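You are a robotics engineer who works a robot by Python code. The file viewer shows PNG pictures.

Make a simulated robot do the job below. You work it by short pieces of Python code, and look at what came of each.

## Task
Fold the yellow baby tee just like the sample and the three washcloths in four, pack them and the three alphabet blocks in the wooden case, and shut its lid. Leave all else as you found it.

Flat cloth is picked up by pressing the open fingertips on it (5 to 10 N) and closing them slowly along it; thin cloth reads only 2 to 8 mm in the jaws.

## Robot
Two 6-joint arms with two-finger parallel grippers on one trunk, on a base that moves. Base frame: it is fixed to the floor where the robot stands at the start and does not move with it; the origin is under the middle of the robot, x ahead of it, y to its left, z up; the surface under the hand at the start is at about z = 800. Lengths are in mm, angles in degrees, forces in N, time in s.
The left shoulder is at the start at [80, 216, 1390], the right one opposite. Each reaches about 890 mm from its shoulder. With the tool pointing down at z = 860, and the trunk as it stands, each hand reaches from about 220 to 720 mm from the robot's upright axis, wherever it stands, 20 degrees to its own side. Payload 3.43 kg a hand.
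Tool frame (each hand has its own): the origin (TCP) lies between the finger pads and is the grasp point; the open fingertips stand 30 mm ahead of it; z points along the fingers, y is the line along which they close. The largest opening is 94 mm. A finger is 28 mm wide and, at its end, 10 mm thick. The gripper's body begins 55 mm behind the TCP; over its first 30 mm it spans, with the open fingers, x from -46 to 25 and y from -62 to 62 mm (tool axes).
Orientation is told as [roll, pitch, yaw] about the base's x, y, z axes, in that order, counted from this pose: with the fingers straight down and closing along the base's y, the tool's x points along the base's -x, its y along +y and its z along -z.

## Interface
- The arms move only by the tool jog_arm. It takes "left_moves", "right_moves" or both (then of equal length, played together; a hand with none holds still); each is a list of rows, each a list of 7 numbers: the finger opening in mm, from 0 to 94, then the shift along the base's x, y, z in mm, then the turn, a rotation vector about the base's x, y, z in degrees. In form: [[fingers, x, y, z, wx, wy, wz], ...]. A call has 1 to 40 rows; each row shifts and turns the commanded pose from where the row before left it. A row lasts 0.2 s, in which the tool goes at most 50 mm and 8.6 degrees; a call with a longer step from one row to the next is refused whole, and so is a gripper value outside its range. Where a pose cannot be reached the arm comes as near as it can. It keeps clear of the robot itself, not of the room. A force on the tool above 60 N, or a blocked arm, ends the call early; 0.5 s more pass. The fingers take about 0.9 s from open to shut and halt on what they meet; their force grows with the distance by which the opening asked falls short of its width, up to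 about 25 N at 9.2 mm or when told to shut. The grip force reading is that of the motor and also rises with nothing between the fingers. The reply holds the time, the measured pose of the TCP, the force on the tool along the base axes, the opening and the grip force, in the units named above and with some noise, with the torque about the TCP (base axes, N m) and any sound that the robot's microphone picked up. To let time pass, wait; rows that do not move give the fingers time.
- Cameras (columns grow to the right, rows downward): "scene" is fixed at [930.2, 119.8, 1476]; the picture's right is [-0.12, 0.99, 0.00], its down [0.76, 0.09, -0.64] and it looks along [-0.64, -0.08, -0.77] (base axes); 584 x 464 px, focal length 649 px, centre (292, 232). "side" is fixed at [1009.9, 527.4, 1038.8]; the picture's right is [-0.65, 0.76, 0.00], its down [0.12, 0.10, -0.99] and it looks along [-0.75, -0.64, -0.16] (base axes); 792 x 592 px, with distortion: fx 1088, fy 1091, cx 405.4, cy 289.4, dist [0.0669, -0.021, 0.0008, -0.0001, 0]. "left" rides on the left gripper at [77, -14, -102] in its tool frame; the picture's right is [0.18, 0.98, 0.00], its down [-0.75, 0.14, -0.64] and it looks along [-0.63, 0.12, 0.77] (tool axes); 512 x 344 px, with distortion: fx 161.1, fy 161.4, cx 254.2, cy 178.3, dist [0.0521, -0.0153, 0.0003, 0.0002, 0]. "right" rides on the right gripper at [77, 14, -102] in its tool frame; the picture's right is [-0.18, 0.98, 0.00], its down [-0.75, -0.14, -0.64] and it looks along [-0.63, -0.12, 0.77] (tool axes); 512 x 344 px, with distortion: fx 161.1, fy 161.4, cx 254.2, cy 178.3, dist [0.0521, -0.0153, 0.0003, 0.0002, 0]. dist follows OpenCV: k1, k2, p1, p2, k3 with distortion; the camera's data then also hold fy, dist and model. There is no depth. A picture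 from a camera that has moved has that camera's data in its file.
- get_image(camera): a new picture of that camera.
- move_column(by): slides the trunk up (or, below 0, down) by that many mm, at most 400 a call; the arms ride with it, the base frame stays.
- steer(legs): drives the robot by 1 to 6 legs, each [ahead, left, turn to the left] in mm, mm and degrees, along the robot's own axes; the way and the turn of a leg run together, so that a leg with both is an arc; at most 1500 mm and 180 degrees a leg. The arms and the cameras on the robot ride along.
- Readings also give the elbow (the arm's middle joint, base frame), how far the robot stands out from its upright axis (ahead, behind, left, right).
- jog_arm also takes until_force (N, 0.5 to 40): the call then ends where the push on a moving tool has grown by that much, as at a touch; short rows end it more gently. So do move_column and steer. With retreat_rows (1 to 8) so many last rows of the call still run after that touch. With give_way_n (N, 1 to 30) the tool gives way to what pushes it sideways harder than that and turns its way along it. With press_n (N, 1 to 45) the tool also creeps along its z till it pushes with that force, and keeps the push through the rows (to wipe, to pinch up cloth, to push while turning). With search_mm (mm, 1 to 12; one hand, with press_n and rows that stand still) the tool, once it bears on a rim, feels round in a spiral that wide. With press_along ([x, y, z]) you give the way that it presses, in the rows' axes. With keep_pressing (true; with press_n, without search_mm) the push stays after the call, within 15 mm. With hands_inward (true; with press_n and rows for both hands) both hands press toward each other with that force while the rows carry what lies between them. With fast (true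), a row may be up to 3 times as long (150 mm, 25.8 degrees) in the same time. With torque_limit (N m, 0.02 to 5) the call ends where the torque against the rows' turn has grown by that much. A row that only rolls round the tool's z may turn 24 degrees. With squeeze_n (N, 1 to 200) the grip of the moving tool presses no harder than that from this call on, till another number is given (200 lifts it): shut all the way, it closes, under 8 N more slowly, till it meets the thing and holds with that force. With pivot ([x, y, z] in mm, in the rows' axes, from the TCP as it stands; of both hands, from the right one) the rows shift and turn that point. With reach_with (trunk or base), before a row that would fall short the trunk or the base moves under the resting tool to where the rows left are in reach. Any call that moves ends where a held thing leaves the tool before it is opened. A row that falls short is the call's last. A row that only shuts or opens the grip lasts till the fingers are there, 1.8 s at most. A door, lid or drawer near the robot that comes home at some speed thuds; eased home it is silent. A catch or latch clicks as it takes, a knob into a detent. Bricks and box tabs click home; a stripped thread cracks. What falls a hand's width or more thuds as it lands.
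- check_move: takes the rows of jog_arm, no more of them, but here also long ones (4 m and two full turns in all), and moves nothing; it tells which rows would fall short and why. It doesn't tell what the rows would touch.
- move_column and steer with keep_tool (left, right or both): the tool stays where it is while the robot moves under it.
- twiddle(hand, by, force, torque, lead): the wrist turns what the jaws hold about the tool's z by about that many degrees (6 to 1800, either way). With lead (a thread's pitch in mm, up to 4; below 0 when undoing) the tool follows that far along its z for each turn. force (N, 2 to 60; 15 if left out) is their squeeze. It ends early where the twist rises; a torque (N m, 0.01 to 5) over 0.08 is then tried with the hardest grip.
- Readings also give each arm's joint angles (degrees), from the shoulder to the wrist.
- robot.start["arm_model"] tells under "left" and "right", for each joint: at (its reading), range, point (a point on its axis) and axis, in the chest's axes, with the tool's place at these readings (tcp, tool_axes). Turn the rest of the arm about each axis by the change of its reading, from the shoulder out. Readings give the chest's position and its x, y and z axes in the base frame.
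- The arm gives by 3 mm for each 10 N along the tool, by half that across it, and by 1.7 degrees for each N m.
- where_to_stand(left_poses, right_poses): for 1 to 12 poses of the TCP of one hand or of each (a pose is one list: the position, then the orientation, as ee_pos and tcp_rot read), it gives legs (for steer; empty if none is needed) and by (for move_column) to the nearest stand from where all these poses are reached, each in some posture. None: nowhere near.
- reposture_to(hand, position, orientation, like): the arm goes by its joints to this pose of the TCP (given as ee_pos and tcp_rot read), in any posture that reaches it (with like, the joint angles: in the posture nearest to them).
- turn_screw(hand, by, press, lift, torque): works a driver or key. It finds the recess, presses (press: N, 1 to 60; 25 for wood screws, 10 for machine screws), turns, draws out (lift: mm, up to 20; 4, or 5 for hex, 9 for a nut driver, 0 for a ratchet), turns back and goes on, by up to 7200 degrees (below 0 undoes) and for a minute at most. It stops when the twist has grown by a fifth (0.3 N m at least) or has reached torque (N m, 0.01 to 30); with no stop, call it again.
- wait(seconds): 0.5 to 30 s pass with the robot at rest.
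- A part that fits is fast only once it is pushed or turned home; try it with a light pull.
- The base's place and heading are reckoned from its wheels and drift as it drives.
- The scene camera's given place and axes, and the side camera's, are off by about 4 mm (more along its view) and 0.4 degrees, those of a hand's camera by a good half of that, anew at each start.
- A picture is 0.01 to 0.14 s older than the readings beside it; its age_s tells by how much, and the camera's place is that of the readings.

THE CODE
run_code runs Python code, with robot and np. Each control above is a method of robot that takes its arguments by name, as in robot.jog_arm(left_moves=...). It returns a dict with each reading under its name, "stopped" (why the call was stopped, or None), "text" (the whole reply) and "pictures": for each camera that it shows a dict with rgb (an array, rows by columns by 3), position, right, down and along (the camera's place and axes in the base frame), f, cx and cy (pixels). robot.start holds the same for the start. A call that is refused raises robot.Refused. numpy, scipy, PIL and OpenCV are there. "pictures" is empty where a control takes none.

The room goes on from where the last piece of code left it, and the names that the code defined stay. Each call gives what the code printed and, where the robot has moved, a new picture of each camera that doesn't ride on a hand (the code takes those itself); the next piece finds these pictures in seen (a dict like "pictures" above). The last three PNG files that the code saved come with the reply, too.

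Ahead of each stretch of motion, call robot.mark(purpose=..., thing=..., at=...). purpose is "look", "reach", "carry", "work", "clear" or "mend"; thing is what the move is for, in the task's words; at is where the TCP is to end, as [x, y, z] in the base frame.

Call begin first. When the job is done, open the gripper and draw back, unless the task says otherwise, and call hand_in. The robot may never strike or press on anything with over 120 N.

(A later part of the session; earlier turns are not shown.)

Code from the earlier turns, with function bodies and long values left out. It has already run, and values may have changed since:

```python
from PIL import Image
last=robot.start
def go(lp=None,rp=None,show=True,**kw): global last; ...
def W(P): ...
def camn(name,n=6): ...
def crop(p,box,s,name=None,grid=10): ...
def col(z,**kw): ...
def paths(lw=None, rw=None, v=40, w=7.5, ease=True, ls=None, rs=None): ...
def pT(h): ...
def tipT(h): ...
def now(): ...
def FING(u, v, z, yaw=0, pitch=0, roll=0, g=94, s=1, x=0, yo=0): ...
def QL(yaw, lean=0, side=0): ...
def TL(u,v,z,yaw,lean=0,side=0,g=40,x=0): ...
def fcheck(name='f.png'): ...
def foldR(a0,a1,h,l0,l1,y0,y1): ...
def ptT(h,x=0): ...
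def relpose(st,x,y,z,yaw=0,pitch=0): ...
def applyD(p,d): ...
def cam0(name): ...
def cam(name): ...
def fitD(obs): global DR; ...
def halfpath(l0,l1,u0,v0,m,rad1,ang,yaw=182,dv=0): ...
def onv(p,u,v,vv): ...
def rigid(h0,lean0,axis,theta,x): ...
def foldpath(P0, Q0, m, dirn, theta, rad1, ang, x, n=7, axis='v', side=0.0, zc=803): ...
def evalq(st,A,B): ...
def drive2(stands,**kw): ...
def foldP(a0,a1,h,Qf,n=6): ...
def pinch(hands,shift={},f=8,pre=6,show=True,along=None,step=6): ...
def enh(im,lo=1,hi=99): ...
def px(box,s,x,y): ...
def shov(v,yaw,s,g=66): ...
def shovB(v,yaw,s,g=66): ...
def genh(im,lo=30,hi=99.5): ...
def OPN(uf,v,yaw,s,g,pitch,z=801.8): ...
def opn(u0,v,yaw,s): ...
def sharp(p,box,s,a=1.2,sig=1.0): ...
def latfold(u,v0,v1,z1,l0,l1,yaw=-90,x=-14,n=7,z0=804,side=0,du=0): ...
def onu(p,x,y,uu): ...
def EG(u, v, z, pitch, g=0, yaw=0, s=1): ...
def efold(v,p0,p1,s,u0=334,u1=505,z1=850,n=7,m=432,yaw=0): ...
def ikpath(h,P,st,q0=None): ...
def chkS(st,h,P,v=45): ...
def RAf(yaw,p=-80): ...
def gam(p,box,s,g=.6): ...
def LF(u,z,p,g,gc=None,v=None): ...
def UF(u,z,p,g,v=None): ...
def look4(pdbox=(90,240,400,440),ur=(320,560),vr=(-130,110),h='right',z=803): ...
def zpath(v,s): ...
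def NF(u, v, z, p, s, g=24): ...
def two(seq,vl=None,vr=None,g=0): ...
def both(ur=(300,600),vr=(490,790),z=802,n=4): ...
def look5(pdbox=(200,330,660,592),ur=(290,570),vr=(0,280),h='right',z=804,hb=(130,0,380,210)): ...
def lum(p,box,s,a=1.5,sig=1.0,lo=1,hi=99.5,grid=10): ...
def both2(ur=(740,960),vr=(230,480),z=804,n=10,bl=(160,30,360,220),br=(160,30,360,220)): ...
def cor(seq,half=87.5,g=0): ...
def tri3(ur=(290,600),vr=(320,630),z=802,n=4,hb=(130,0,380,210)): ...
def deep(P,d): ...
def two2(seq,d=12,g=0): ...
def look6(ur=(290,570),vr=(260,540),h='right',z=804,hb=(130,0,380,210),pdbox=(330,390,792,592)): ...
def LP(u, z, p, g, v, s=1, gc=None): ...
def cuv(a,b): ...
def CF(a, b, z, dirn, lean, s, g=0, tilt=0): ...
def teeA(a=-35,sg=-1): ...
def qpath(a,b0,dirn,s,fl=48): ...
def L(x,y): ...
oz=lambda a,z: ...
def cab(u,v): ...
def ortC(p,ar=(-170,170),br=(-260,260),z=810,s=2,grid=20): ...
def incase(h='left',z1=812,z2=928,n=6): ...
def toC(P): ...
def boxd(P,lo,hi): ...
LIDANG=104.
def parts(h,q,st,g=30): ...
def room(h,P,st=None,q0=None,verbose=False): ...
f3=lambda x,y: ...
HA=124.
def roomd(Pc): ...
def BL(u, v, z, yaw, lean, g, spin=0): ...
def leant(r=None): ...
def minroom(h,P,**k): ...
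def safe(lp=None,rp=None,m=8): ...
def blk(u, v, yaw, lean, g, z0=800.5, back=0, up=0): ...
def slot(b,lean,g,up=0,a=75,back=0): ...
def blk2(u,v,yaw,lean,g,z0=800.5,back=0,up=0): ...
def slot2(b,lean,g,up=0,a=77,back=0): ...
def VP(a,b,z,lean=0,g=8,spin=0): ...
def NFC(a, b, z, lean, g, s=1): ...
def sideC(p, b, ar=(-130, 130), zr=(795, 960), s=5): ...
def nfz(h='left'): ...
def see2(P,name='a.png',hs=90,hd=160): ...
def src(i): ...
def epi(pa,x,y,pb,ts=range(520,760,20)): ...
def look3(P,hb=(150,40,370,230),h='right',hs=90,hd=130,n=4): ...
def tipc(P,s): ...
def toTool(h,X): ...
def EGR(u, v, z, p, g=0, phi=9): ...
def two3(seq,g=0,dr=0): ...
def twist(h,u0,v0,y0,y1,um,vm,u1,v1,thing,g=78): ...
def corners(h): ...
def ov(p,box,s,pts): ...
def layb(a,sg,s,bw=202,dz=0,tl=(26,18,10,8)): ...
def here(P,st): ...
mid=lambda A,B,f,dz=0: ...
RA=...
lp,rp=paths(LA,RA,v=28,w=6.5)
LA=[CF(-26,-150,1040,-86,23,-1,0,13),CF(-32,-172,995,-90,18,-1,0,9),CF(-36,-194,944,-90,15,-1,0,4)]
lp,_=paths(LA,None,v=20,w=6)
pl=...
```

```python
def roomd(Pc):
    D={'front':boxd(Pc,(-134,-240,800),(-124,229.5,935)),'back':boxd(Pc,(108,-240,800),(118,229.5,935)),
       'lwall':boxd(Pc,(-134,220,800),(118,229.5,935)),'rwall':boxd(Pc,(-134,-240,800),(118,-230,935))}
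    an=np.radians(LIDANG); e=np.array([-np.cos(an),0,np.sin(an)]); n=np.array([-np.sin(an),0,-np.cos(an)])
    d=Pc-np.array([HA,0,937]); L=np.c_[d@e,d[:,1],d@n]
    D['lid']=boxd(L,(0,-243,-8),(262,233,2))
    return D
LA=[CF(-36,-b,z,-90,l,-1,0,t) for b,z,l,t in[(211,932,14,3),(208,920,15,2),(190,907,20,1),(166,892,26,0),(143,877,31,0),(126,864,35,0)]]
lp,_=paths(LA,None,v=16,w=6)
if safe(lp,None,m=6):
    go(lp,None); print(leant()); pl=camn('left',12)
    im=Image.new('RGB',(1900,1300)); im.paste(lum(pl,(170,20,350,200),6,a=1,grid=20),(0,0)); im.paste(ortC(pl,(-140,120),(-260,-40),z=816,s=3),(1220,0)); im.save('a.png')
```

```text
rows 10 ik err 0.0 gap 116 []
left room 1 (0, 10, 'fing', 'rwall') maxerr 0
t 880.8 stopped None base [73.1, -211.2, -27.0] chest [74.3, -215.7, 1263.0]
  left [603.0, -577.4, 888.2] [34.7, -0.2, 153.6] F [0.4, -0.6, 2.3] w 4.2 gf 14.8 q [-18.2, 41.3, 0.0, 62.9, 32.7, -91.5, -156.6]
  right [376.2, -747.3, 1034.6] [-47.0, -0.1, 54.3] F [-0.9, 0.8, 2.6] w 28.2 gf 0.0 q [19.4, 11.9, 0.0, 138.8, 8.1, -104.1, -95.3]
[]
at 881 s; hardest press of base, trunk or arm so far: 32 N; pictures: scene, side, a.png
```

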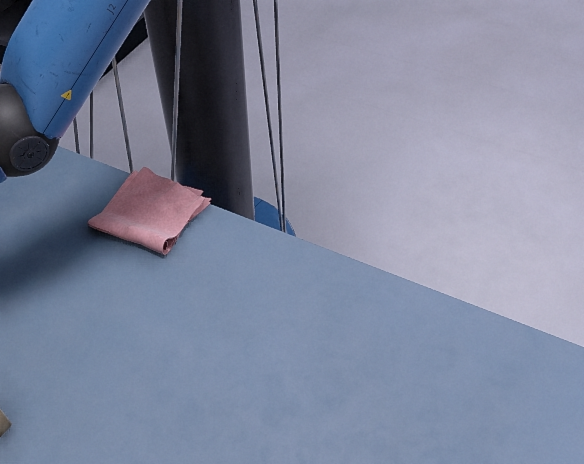

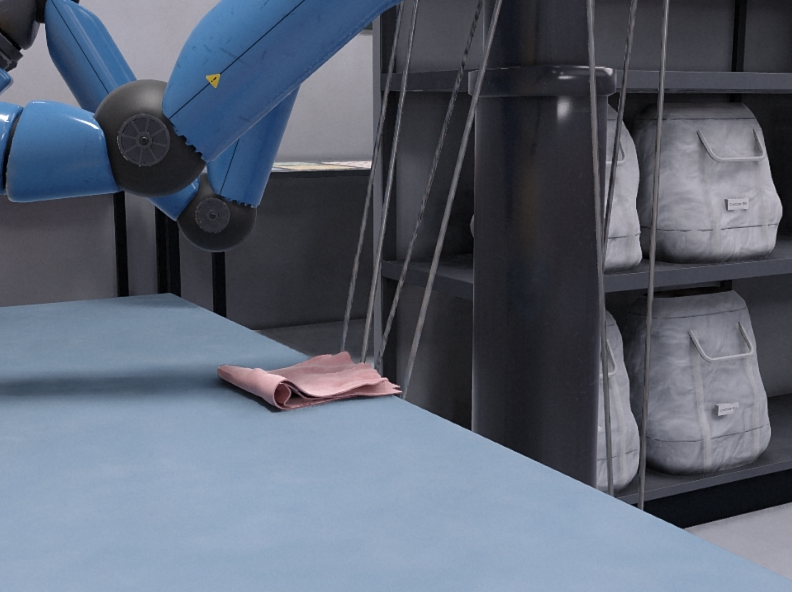

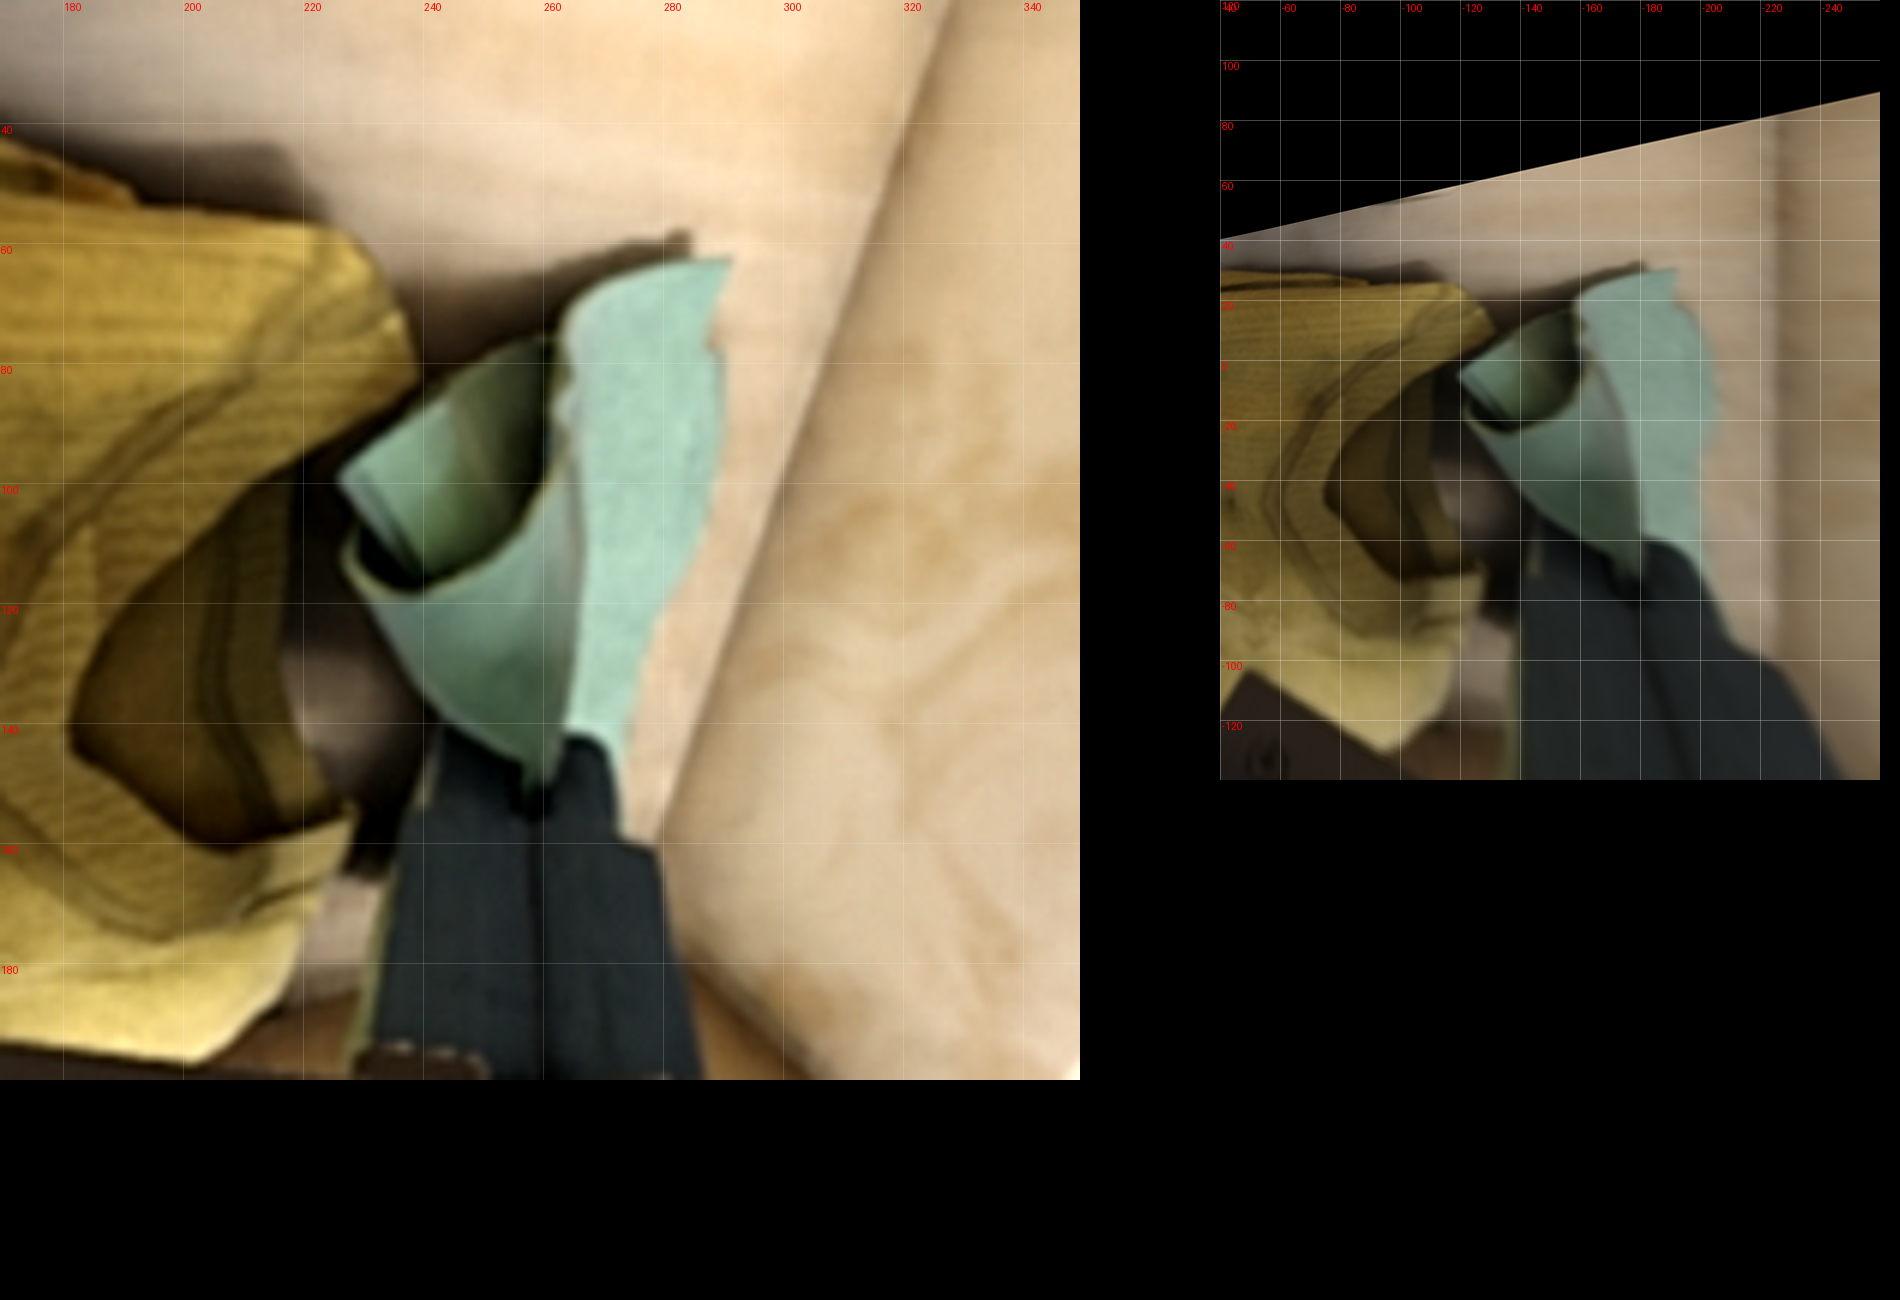

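```python
A_=-36
l1=[CF(A_,-b,z,-90,l,-1,0) for b,z,l in[(112,859,37),(99,854,38.5),(89,850,40),(85,847,40)]]
l2=[CF(A_,-b,z,-90,l,-1,g) for b,z,l,g in[(89,850,40,18),(91,854,38,22),(86,861,34,24),(78,873,29,28),(74,890,25,30),(76,914,22,30)]]
l3,_=paths([CF(A_+6,-92,960,-88,20,-1,30,5),CF(A_+10,-100,1010,-80,22,-1,30,10)],None,v=30,ls=l2[-1])
if safe(l1+l2+l3,None):
    go(l1,None,show=False)
    robot.mark(purpose='clear',thing='green washcloth',at=l3[-1][0].tolist())
    go(l2+l3,None); print(leant()); pl=camn('left',12)
    im=Image.new('RGB',(1900,1300)); im.paste(lum(pl,(110,20,310,200),6,a=1,grid=0),(0,0)); im.paste(ortC(pl,(-140,120),(-240,-20),z=822,s=3),(1220,0)); im.save('a.png')
```

```text
rows 15 ik err 0.0 gap 208 []
left room 3 (0, 30, 'fore', 'front') maxerr 0
t 884.5 stopped None base [73.1, -211.2, -27.0] chest [74.4, -215.4, 1263.0]
  left [614.2, -560.7, 1036.9] [23.8, 10.0, 163.7] F [0.2, -1.8, -0.5] w 28.2 gf 0.1 q [-21.8, 46.3, 0.0, 85.3, 15.7, -109.6, -141.6]
  right [376.2, -747.1, 1034.7] [-47.0, -0.1, 54.3] F [0.0, 0.7, 2.2] w 28.2 gf 0.0 q [19.4, 11.9, 0.0, 138.8, 8.1, -104.1, -95.3]
[]
at 885 s; hardest press of base, trunk or arm so far: 32 N; pictures: scene, side, a.png
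```

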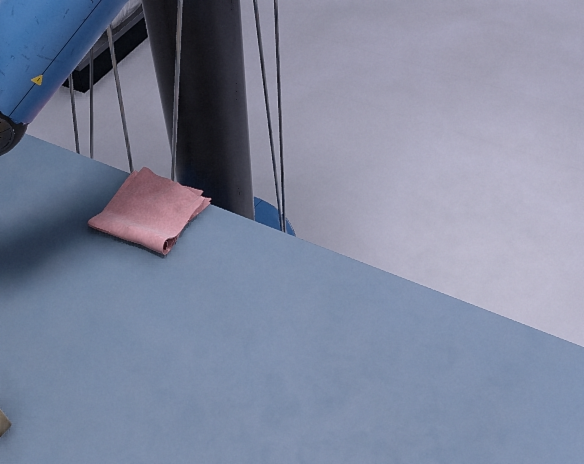

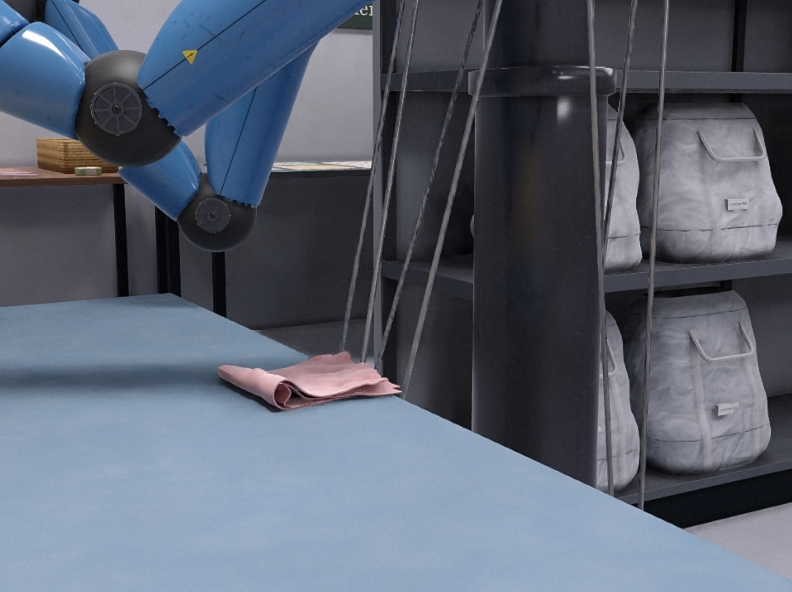

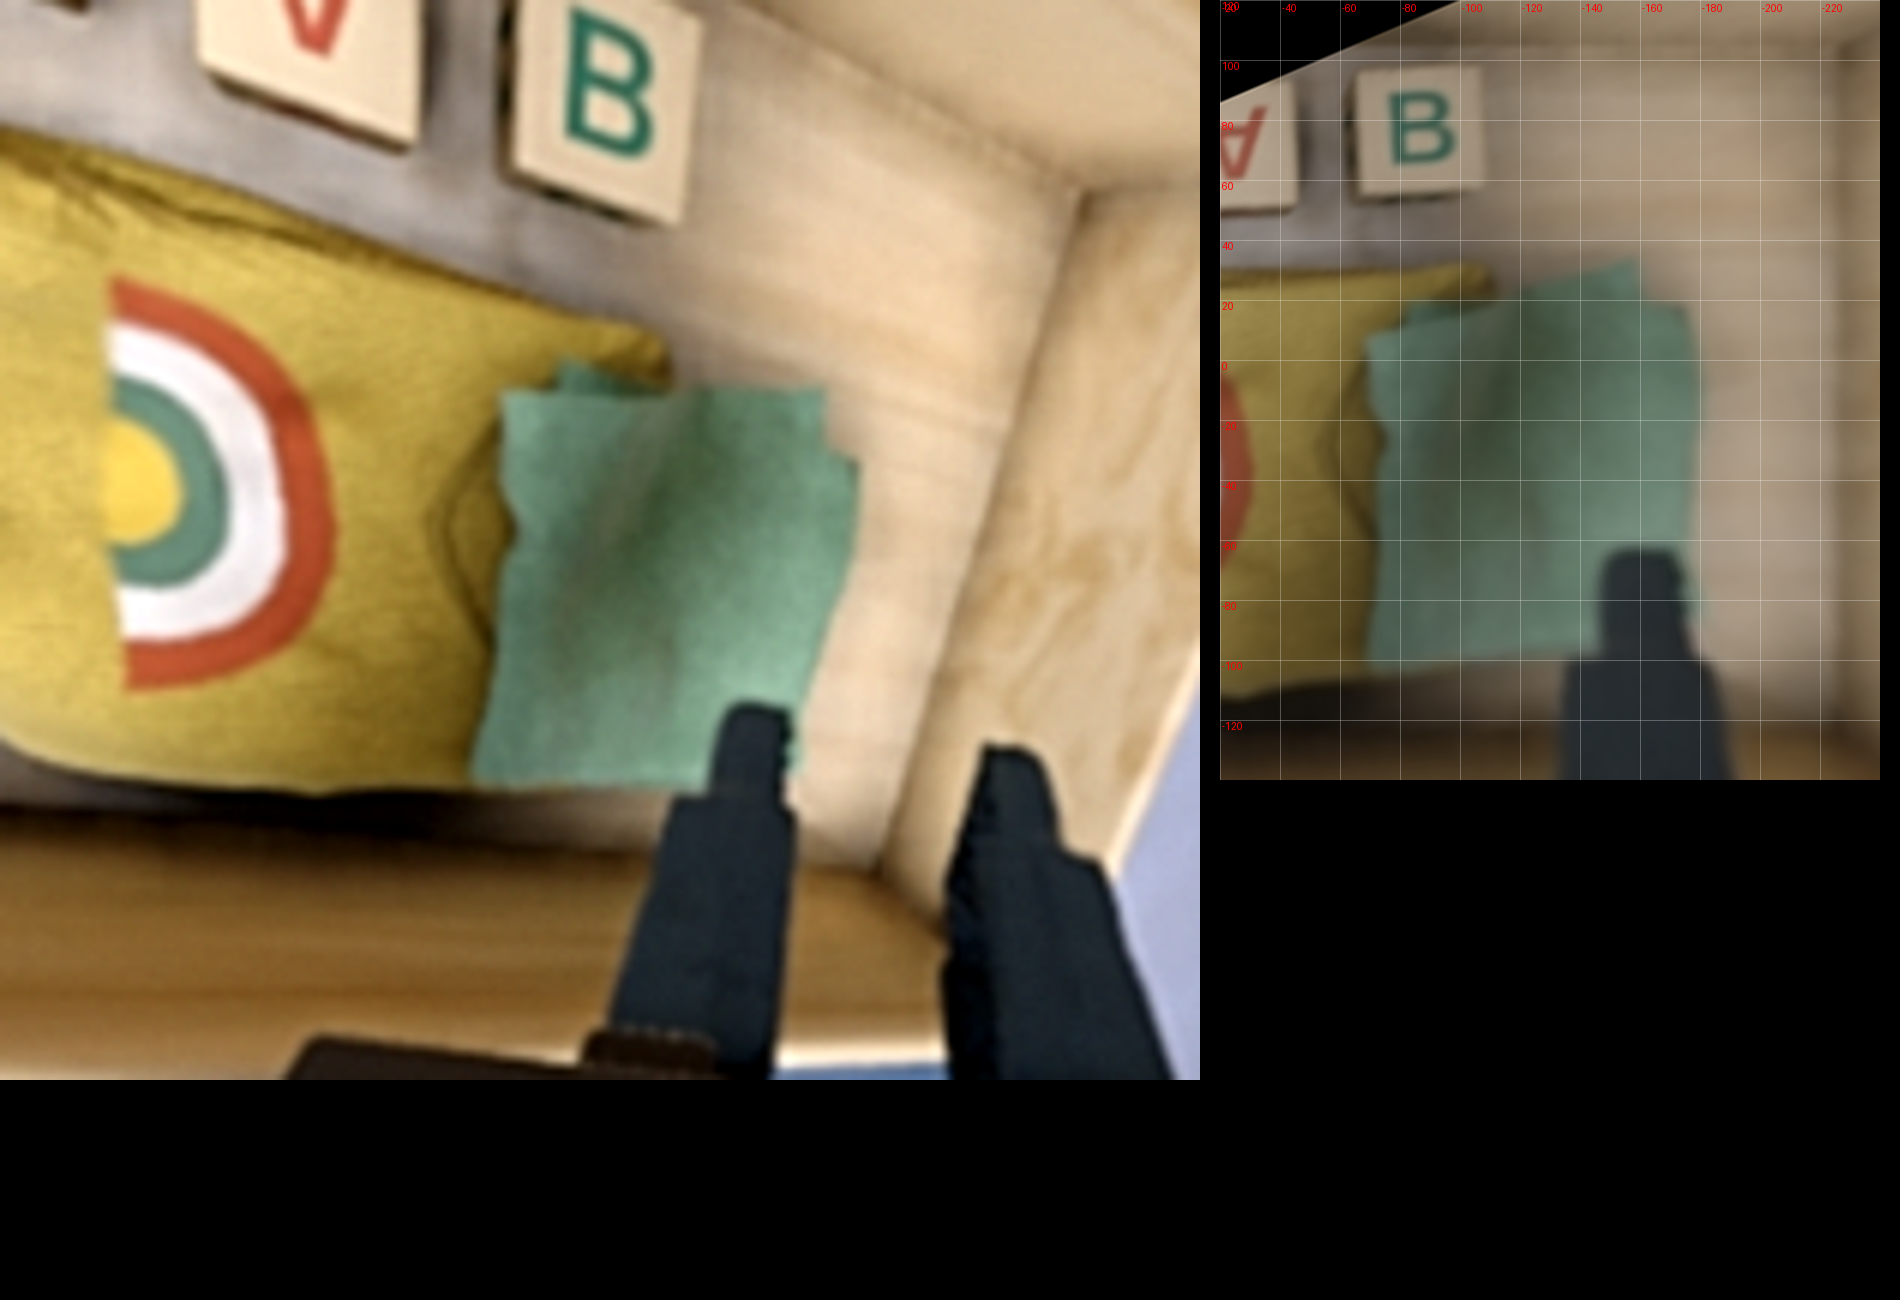

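```python
pG7=camn('left',32); print(np.round(toC(np.array(pG7['position'])[None])))
im=Image.new('RGB',(2000,1300)); im.paste(lum(pG7,(180,65,265,160),12,a=1.5,grid=0),(0,0)); 
q=dict(pG7); g_=pG7['rgb'].astype(float); g_=np.clip((g_-50)*2.6,0,255).astype(np.uint8); q['rgb']=g_
im.paste(ortC(q,(-120,60),(-200,-50),z=822,s=6),(1050,0)); im.save('a.png')
```

```text
[[  18.  -25. 1137.]]
at 885 s; hardest press of base, trunk or arm so far: 32 N; pictures: a.png
```

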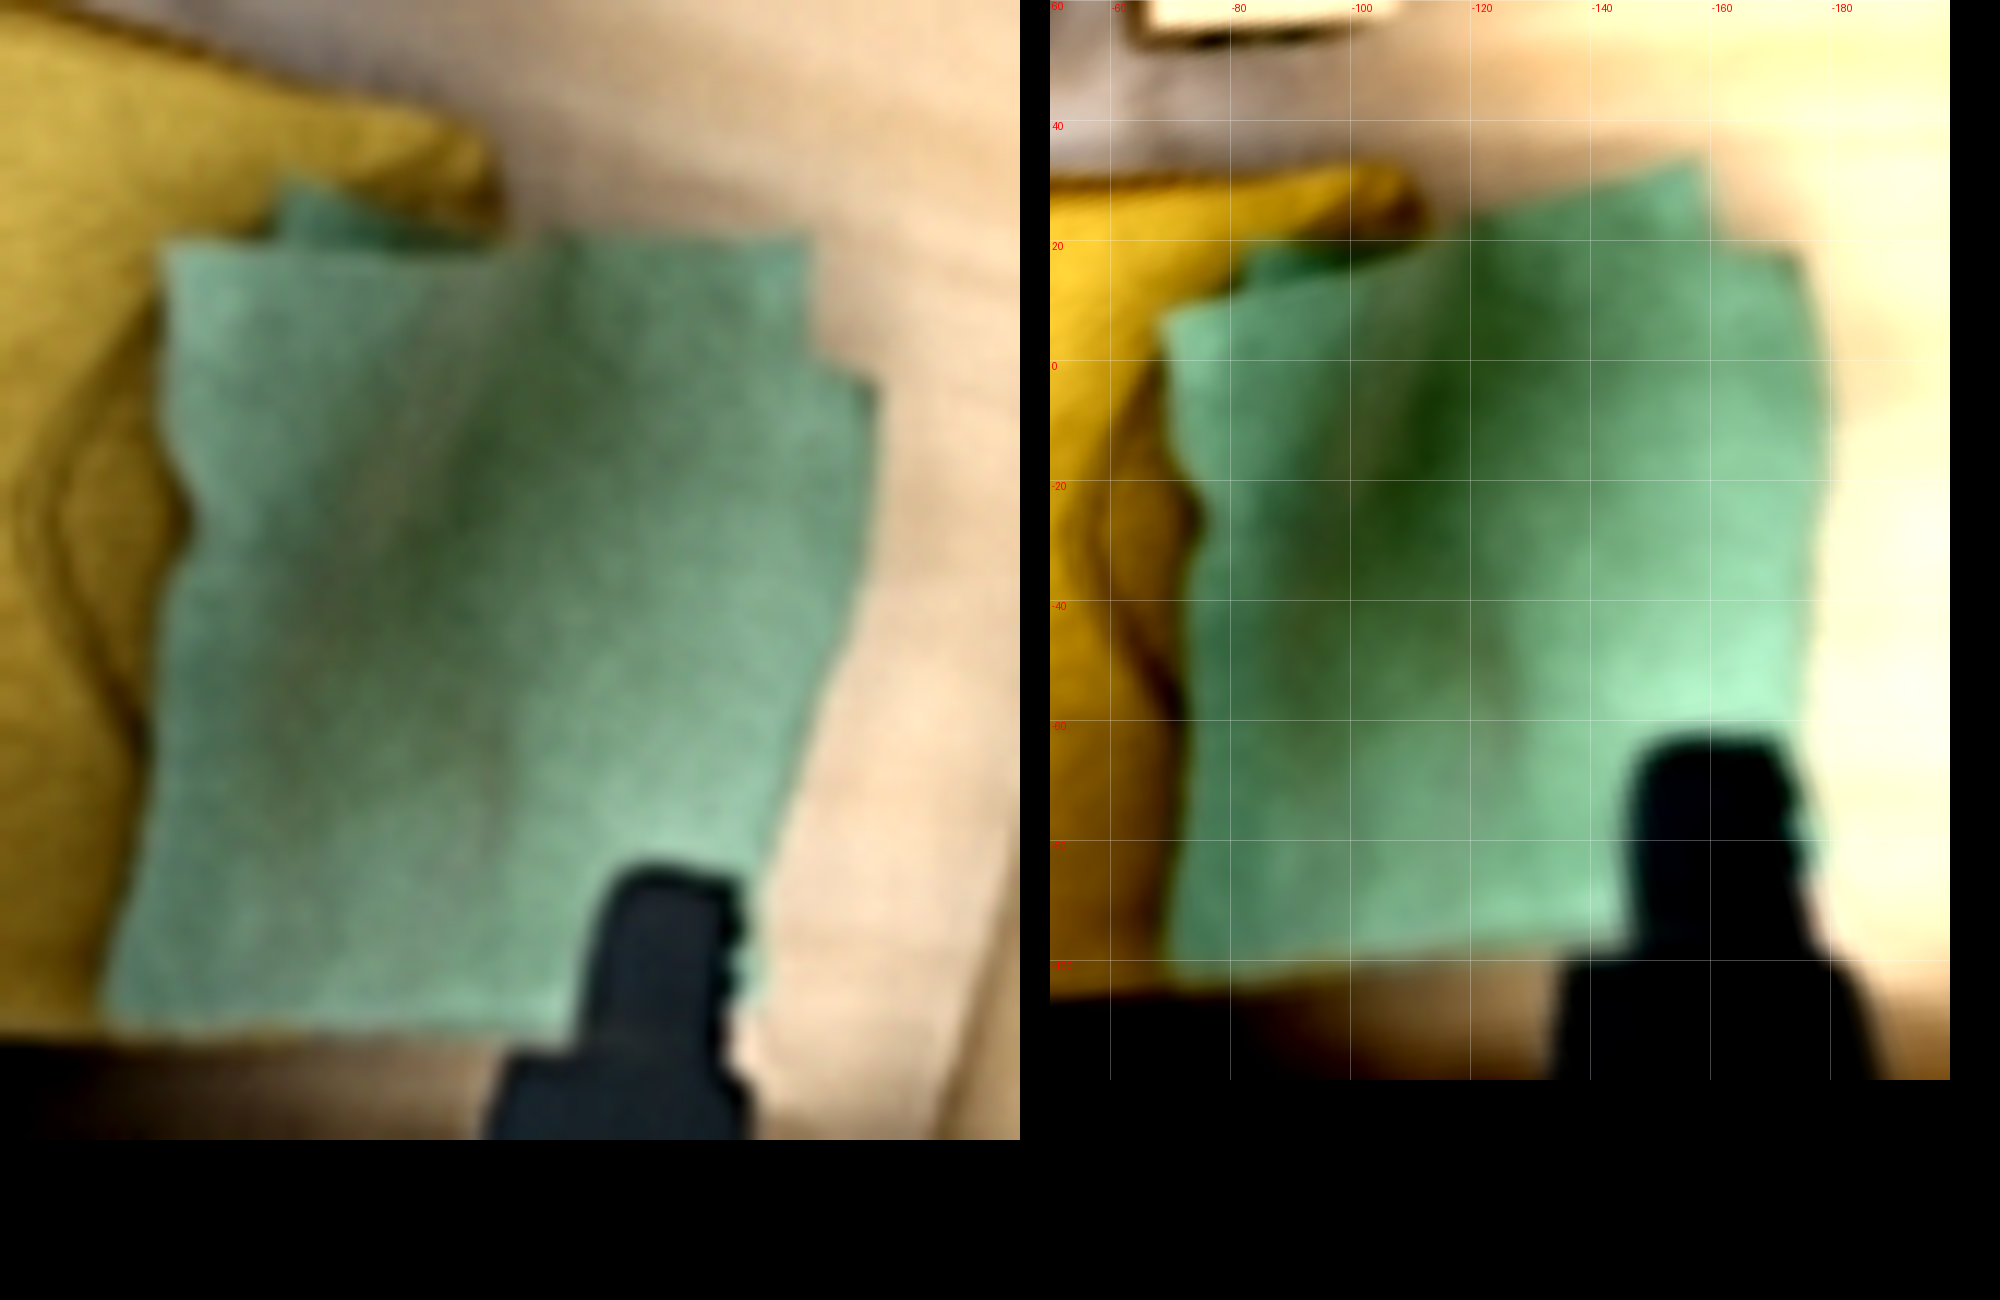

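```python
LA=[CF(-10,-130,955,-88,18,-1,14,4),CF(-2,-158,885,-90,14,-1,8,0)]
lp,_=paths(LA,None,v=30,w=6)
if safe(lp,None):
    robot.mark(purpose='mend',thing='green washcloth',at=CF(-20,-205,818,-90,25,-1)[0].tolist())
    go(lp,None); print(leant()); pG8=camn('left',24); print(np.round(toC(np.array(pG8['position'])[None])))
    im=Image.new('RGB',(2000,1300)); im.paste(lum(pG8,(160,50,310,200),7,a=1.2,grid=10),(0,0))
    q=dict(pG8); q['rgb']=np.clip((pG8['rgb'].astype(float)-30)*2.0,0,255).astype(np.uint8)
    im.paste(ortC(q,(-120,60),(-200,-50),z=818,s=6),(1070,0)); im.save('a.png')
```

```text
rows 6 ik err 0.0 gap 180 []
left room 5 (0, 37, 'cam', 'lid') maxerr 0
t 886.5 stopped None base [73.1, -211.2, -27.0] chest [74.5, -215.6, 1263.0]
  left [614.1, -630.0, 913.9] [13.8, -0.1, 153.6] F [0.9, 0.6, 0.7] w 14.4 gf 0.0 q [-26.4, 62.2, 0.0, 32.0, 12.3, -88.0, -152.8]
  right [376.3, -747.2, 1034.6] [-47.0, -0.1, 54.3] F [0.6, 2.1, 1.1] w 28.2 gf 0.1 q [19.4, 11.9, 0.0, 138.8, 8.1, -104.1, -95.3]
[]
[[  75. -113. 1010.]]
at 887 s; hardest press of base, trunk or arm so far: 32 N; pictures: scene, side, a.png
```

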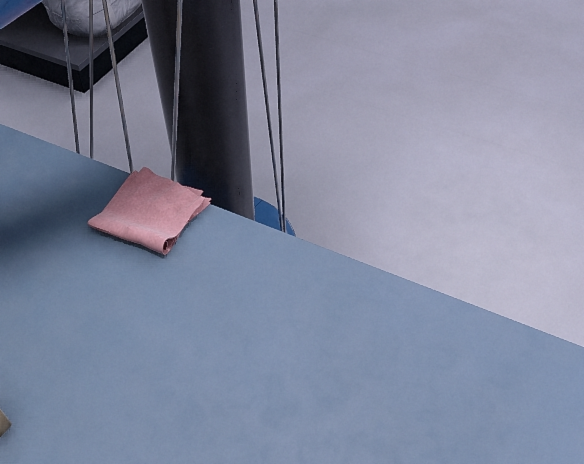

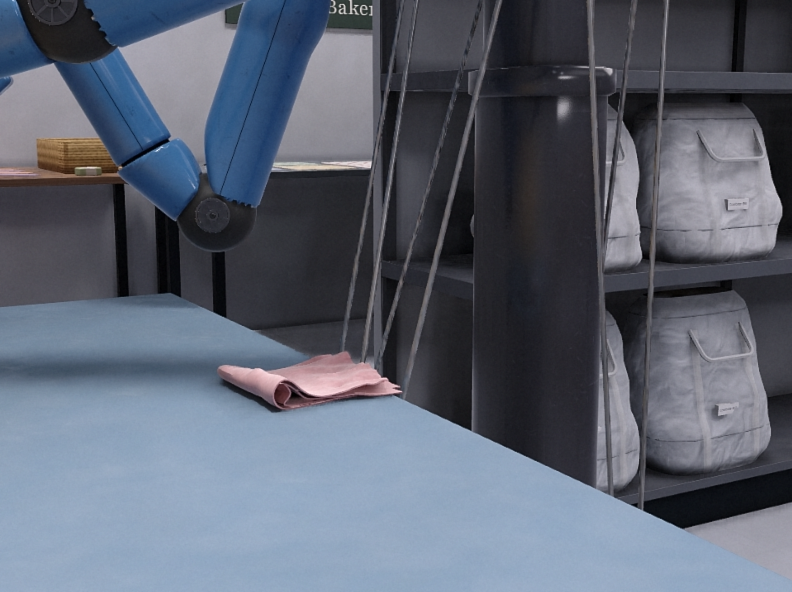

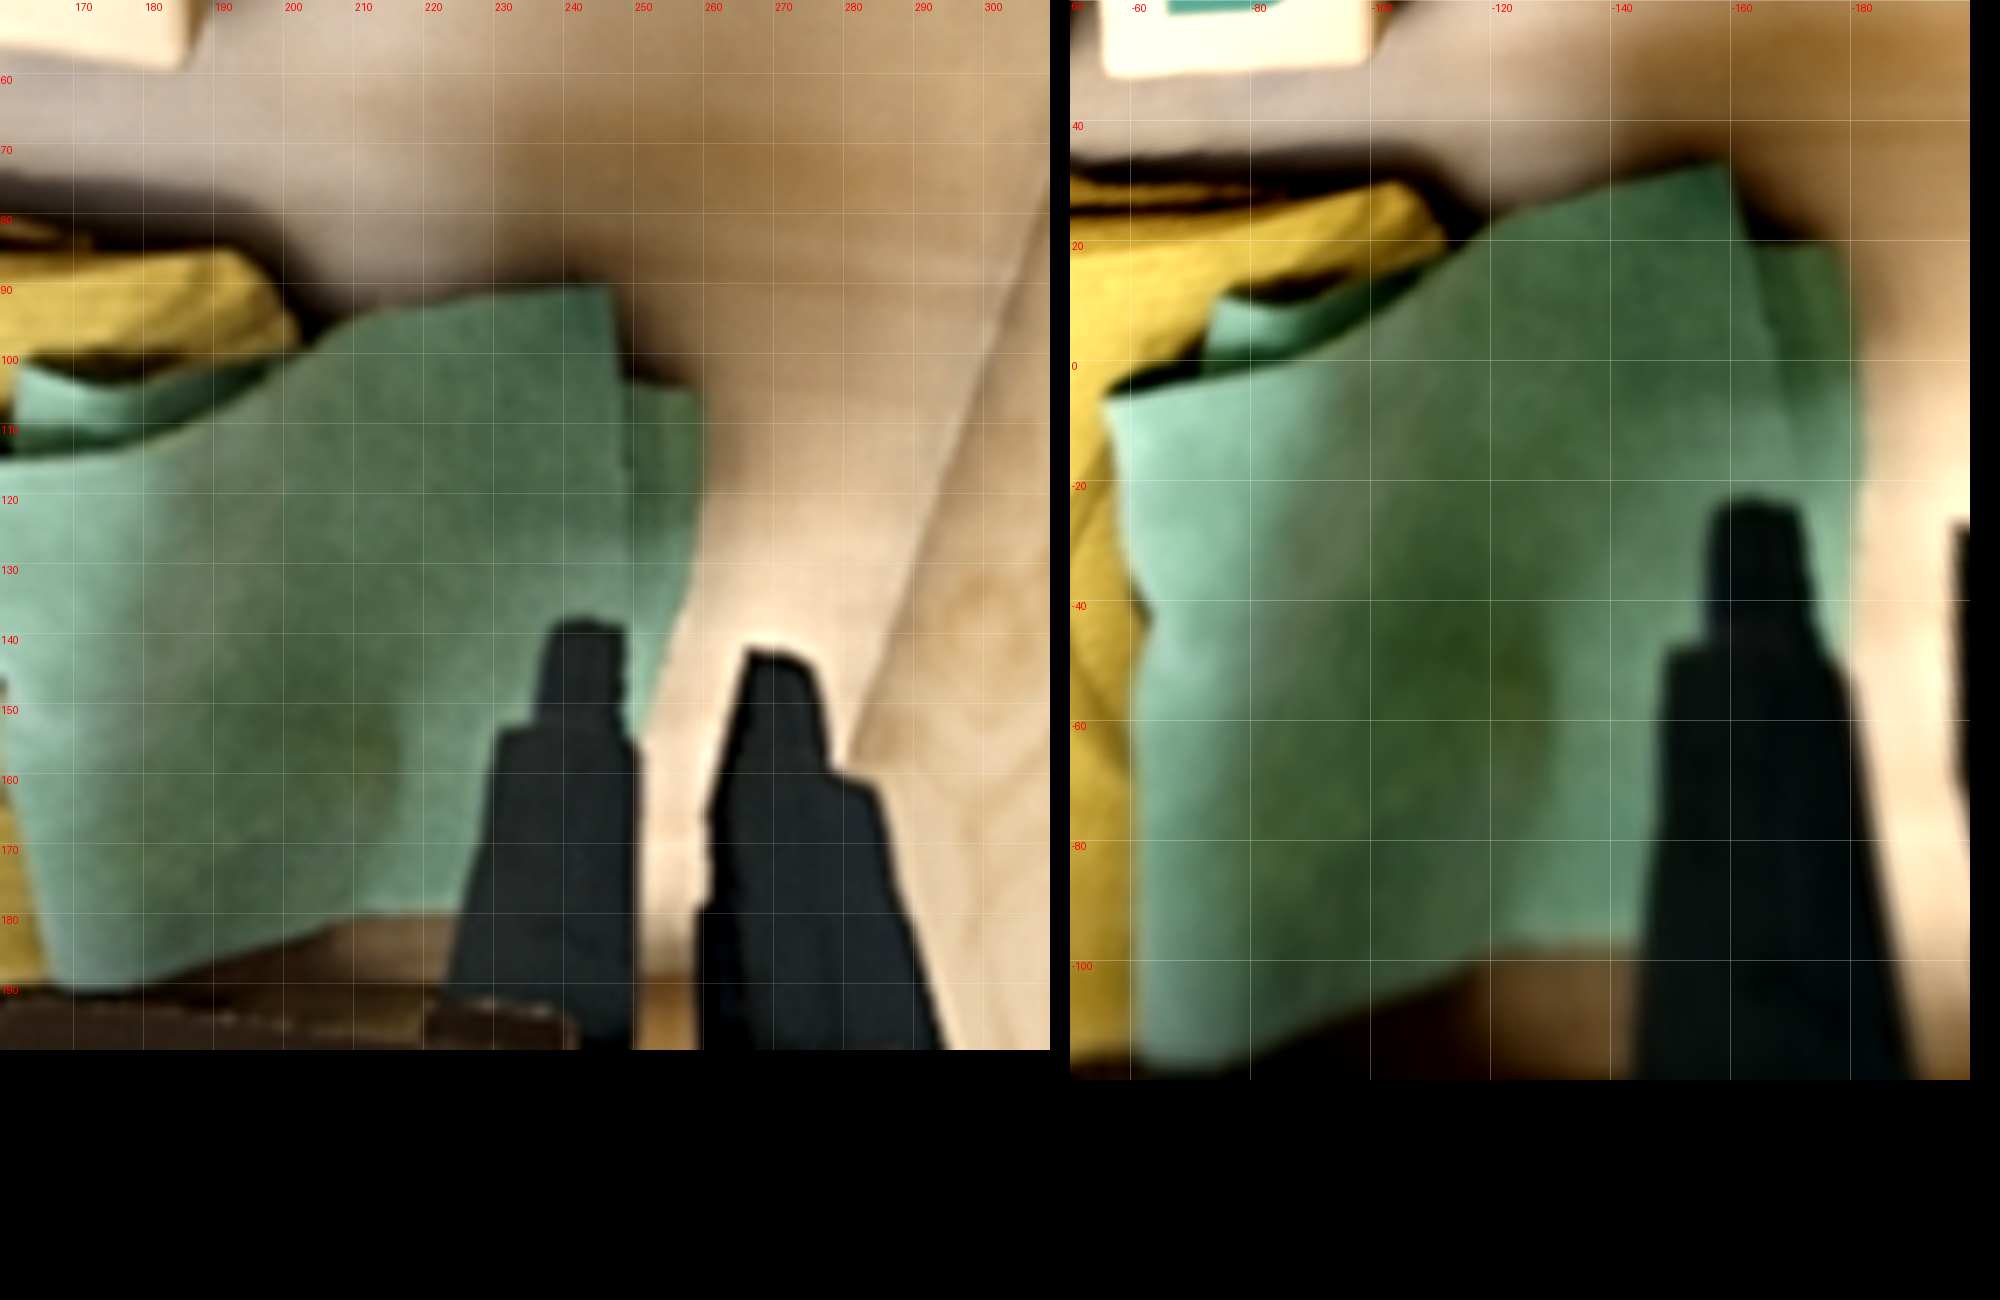

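```python
def CE(a,b,z,L,g=0):   # by the lower finger's outer edge, fingers toward -b
    return CF(a,b-10*np.cos(np.radians(L)),z+10*np.sin(np.radians(L)),-90,L,-1,g)
l1,_=paths([CE(-22,-149,848,17),CE(-31,-149,817,19)],None,v=22)
B0=CE(-31,-149,815,19)
l2,_=paths([CE(-31,-170,815,23),CE(-31,-193,815,28)],None,v=10,w=4,ls=B0); l2=[B0]*3+l2
if safe(l1+l2,None):
    go(l1,None,show=False); go(l2,None,press_n=7,press_along=[0,0,-1]); print(leant(),np.round(toC(W(tipT('left'))[None]),1))
    pG9=camn('left',16)
    im=Image.new('RGB',(2000,1300)); im.paste(lum(pG9,(140,20,310,200),6,a=1.2,grid=10),(0,0))
    q=dict(pG9); q['rgb']=np.clip((pG9['rgb'].astype(float)-30)*2.0,0,255).astype(np.uint8)
    im.paste(ortC(q,(-120,60),(-240,-70),z=818,s=5),(1070,0)); im.save('a.png')
```

```text
rows 13 ik err 0.0 gap 168 []
left room 12 (0, 13, 'body', 'rwall') maxerr 0
t 890.0 stopped None base [73.1, -211.2, -27.0] chest [73.8, -214.5, 1263.1]
  left [573.1, -649.3, 843.6] [27.7, 0.1, 153.7] F [0.9, 2.4, 7.9] w 0.0 gf 15.8 q [-26.7, 53.0, 0.0, 34.7, 25.1, -75.6, -156.4]
  right [375.7, -746.4, 1035.2] [-47.0, -0.1, 54.3] F [1.3, 3.5, 2.0] w 28.2 gf 0.3 q [19.4, 11.9, 0.0, 138.8, 8.1, -104.0, -95.3]
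[] [[ -29.9 -200.7  817. ]]
at 890 s; hardest press of base, trunk or arm so far: 32 N; pictures: scene, side, a.png
```

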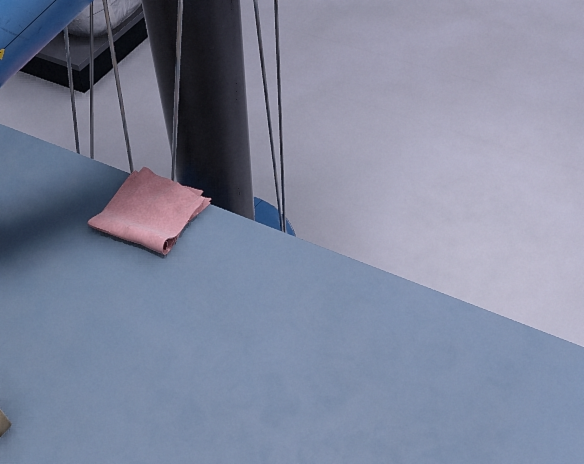

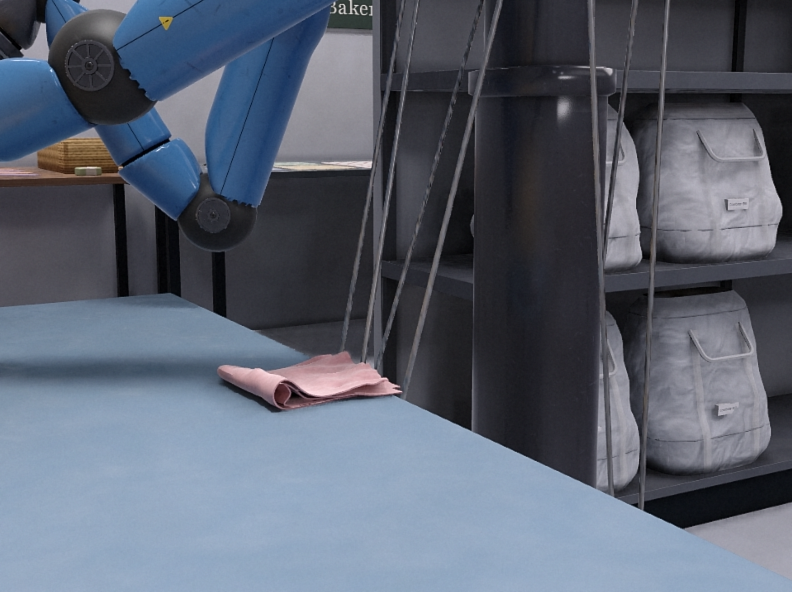

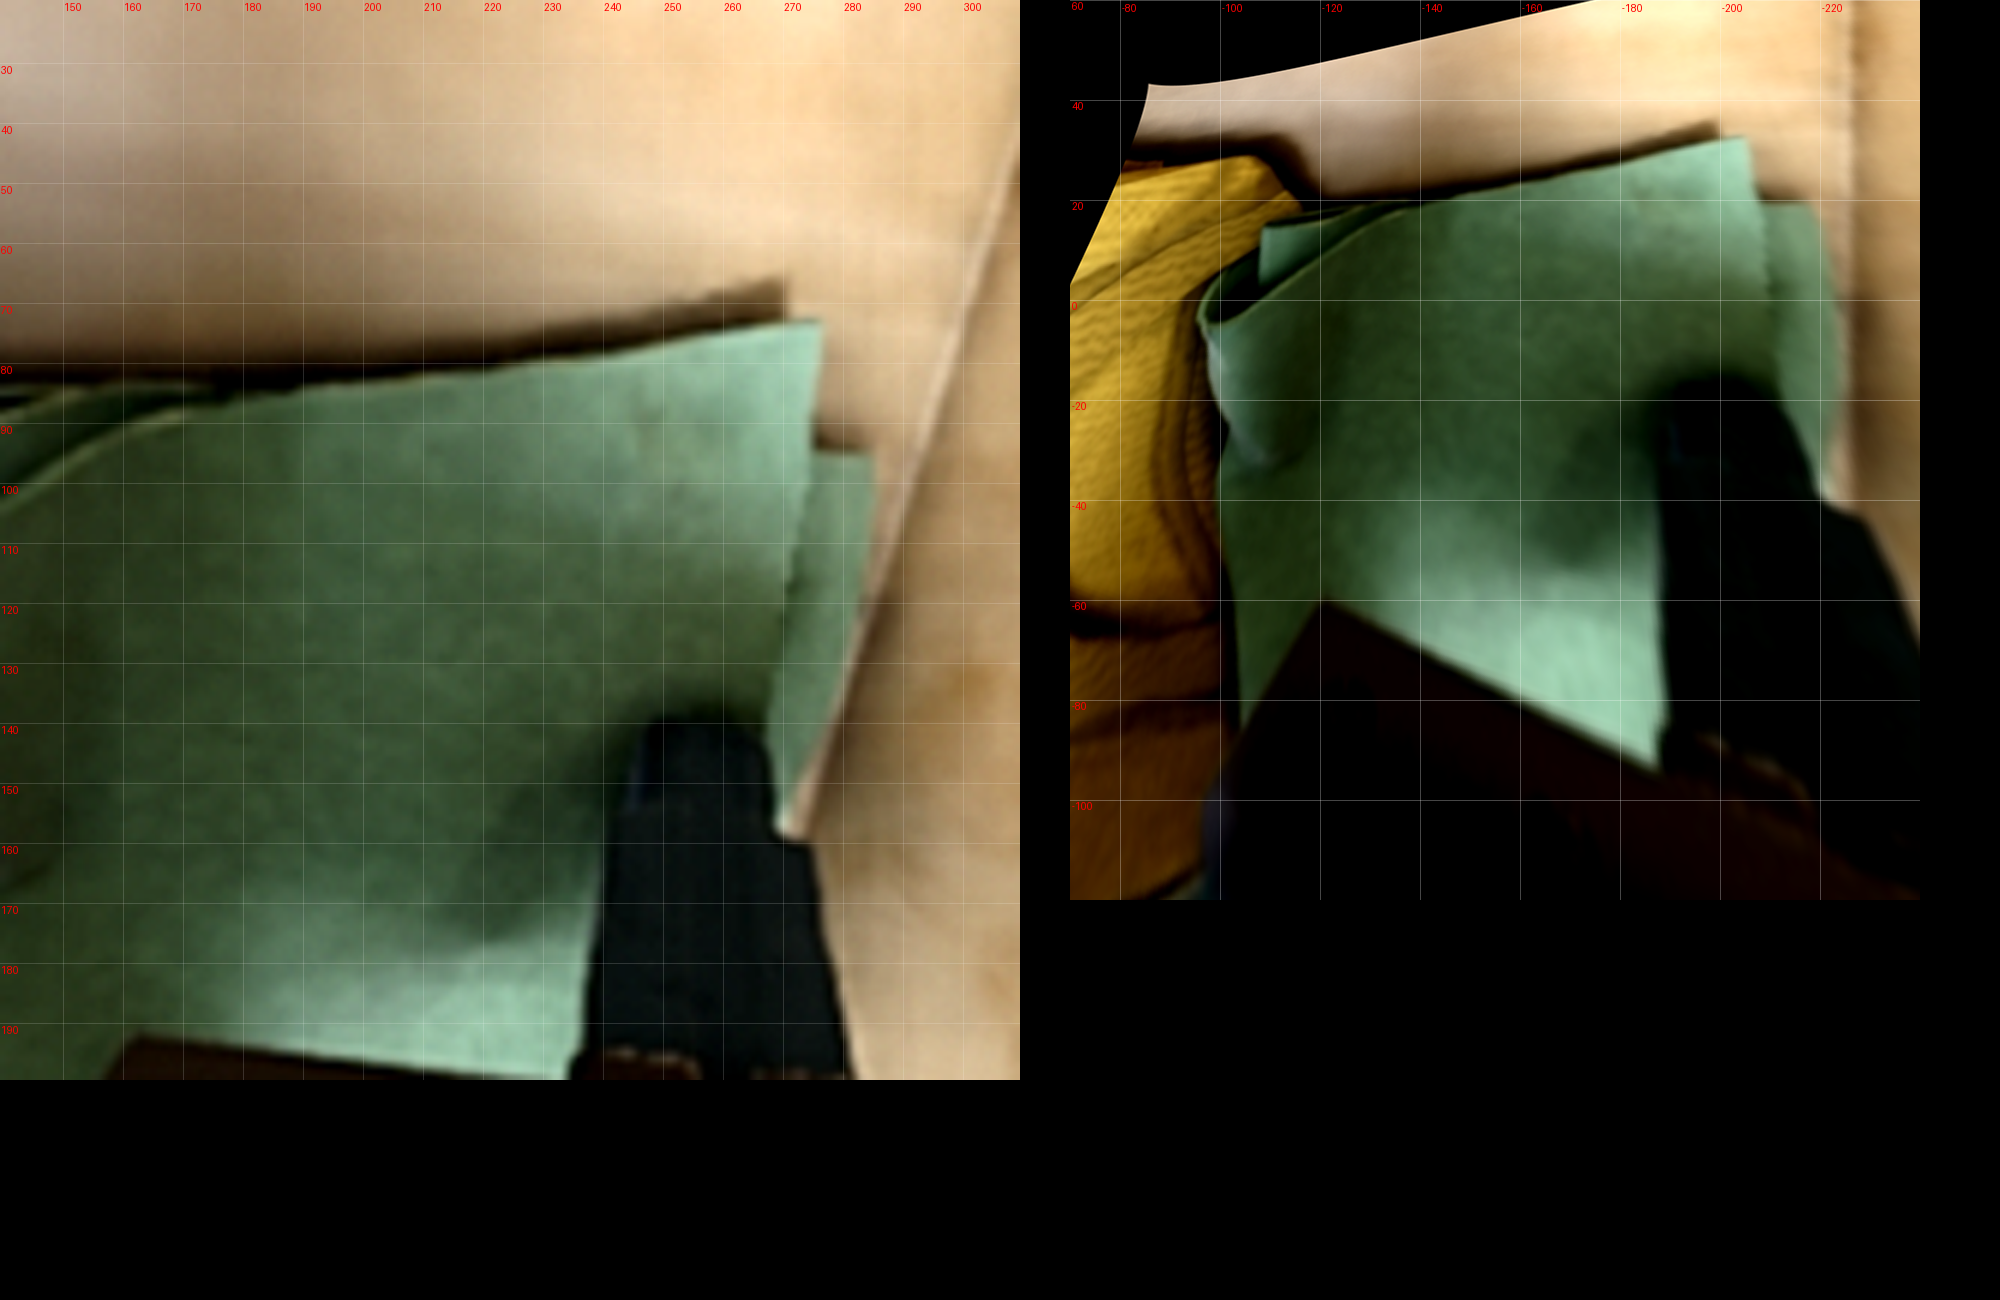

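```python
now(); print(last['t'],tipT('left'),tipT('right'),np.round(toC(W(tipT('left'))[None]),1),last['robot x, y, heading'],last['chest position'])
st=(-111,-130,0,1398)
```

```text
UTC 05 14:35
890.0 [ 755.4 -434.6  817. ] [ 625. -585. 1015.] [[ -29.9 -200.7  817. ]] [73.1, -211.2, -27.0] [73.8, -214.5, 1263.1]
at 890 s; hardest press of base, trunk or arm so far: 32 N; pictures: none, as the robot has not moved
```

```python
l1,_=paths([CE(-30,-191,832,27),CF(-24,-185,865,-88,20,-1,30),CF(-14,-165,880,-82,12,-1,60)],None,v=22,w=6)
if safe(l1,None):
    robot.mark(purpose='clear',thing='green washcloth',at=(l1[-1][0]+np.array([0,0,135])).tolist())
    go(l1,None,show=False); pGa=camn('left',16); col(1398); print(leant()); pGb=camn('left',16)
    im=Image.new('RGB',(2000,1750)); im.paste(lum(pGa,(160,40,330,200),6,a=1.2,grid=0),(0,0))
    q=dict(pGa); q['rgb']=np.clip((pGa['rgb'].astype(float)-20)*1.6,0,255).astype(np.uint8)
    im.paste(ortC(q,(-120,60),(-240,-70),z=818,s=5),(1070,0)); im.paste(ortC(pGb,(-140,120),(-250,100),z=822,s=2.8),(0,980)); im.save('a.png')
```

```text
rows 6 ik err 0.0 gap 158 []
left room 0 (0, 13, 'body', 'rwall') maxerr 0
t 893.7 stopped None base [73.1, -211.1, -27.0] chest [74.6, -215.6, 1397.5]
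  left [598.2, -632.1, 1040.4] [12.3, -0.3, 161.6] F [-0.4, -0.2, -0.6] w 60.3 gf 0.1 q [-28.3, 58.3, 0.0, 38.8, 10.0, -89.9, -142.6]
  right [375.7, -747.4, 1169.0] [-46.9, -0.1, 54.3] F [0.0, 2.1, 1.6] w 28.2 gf 0.1 q [19.5, 11.8, 0.0, 138.8, 8.2, -104.1, -95.3]
[]
at 894 s; hardest press of base, trunk or arm so far: 32 N; pictures: scene, side, a.png
```

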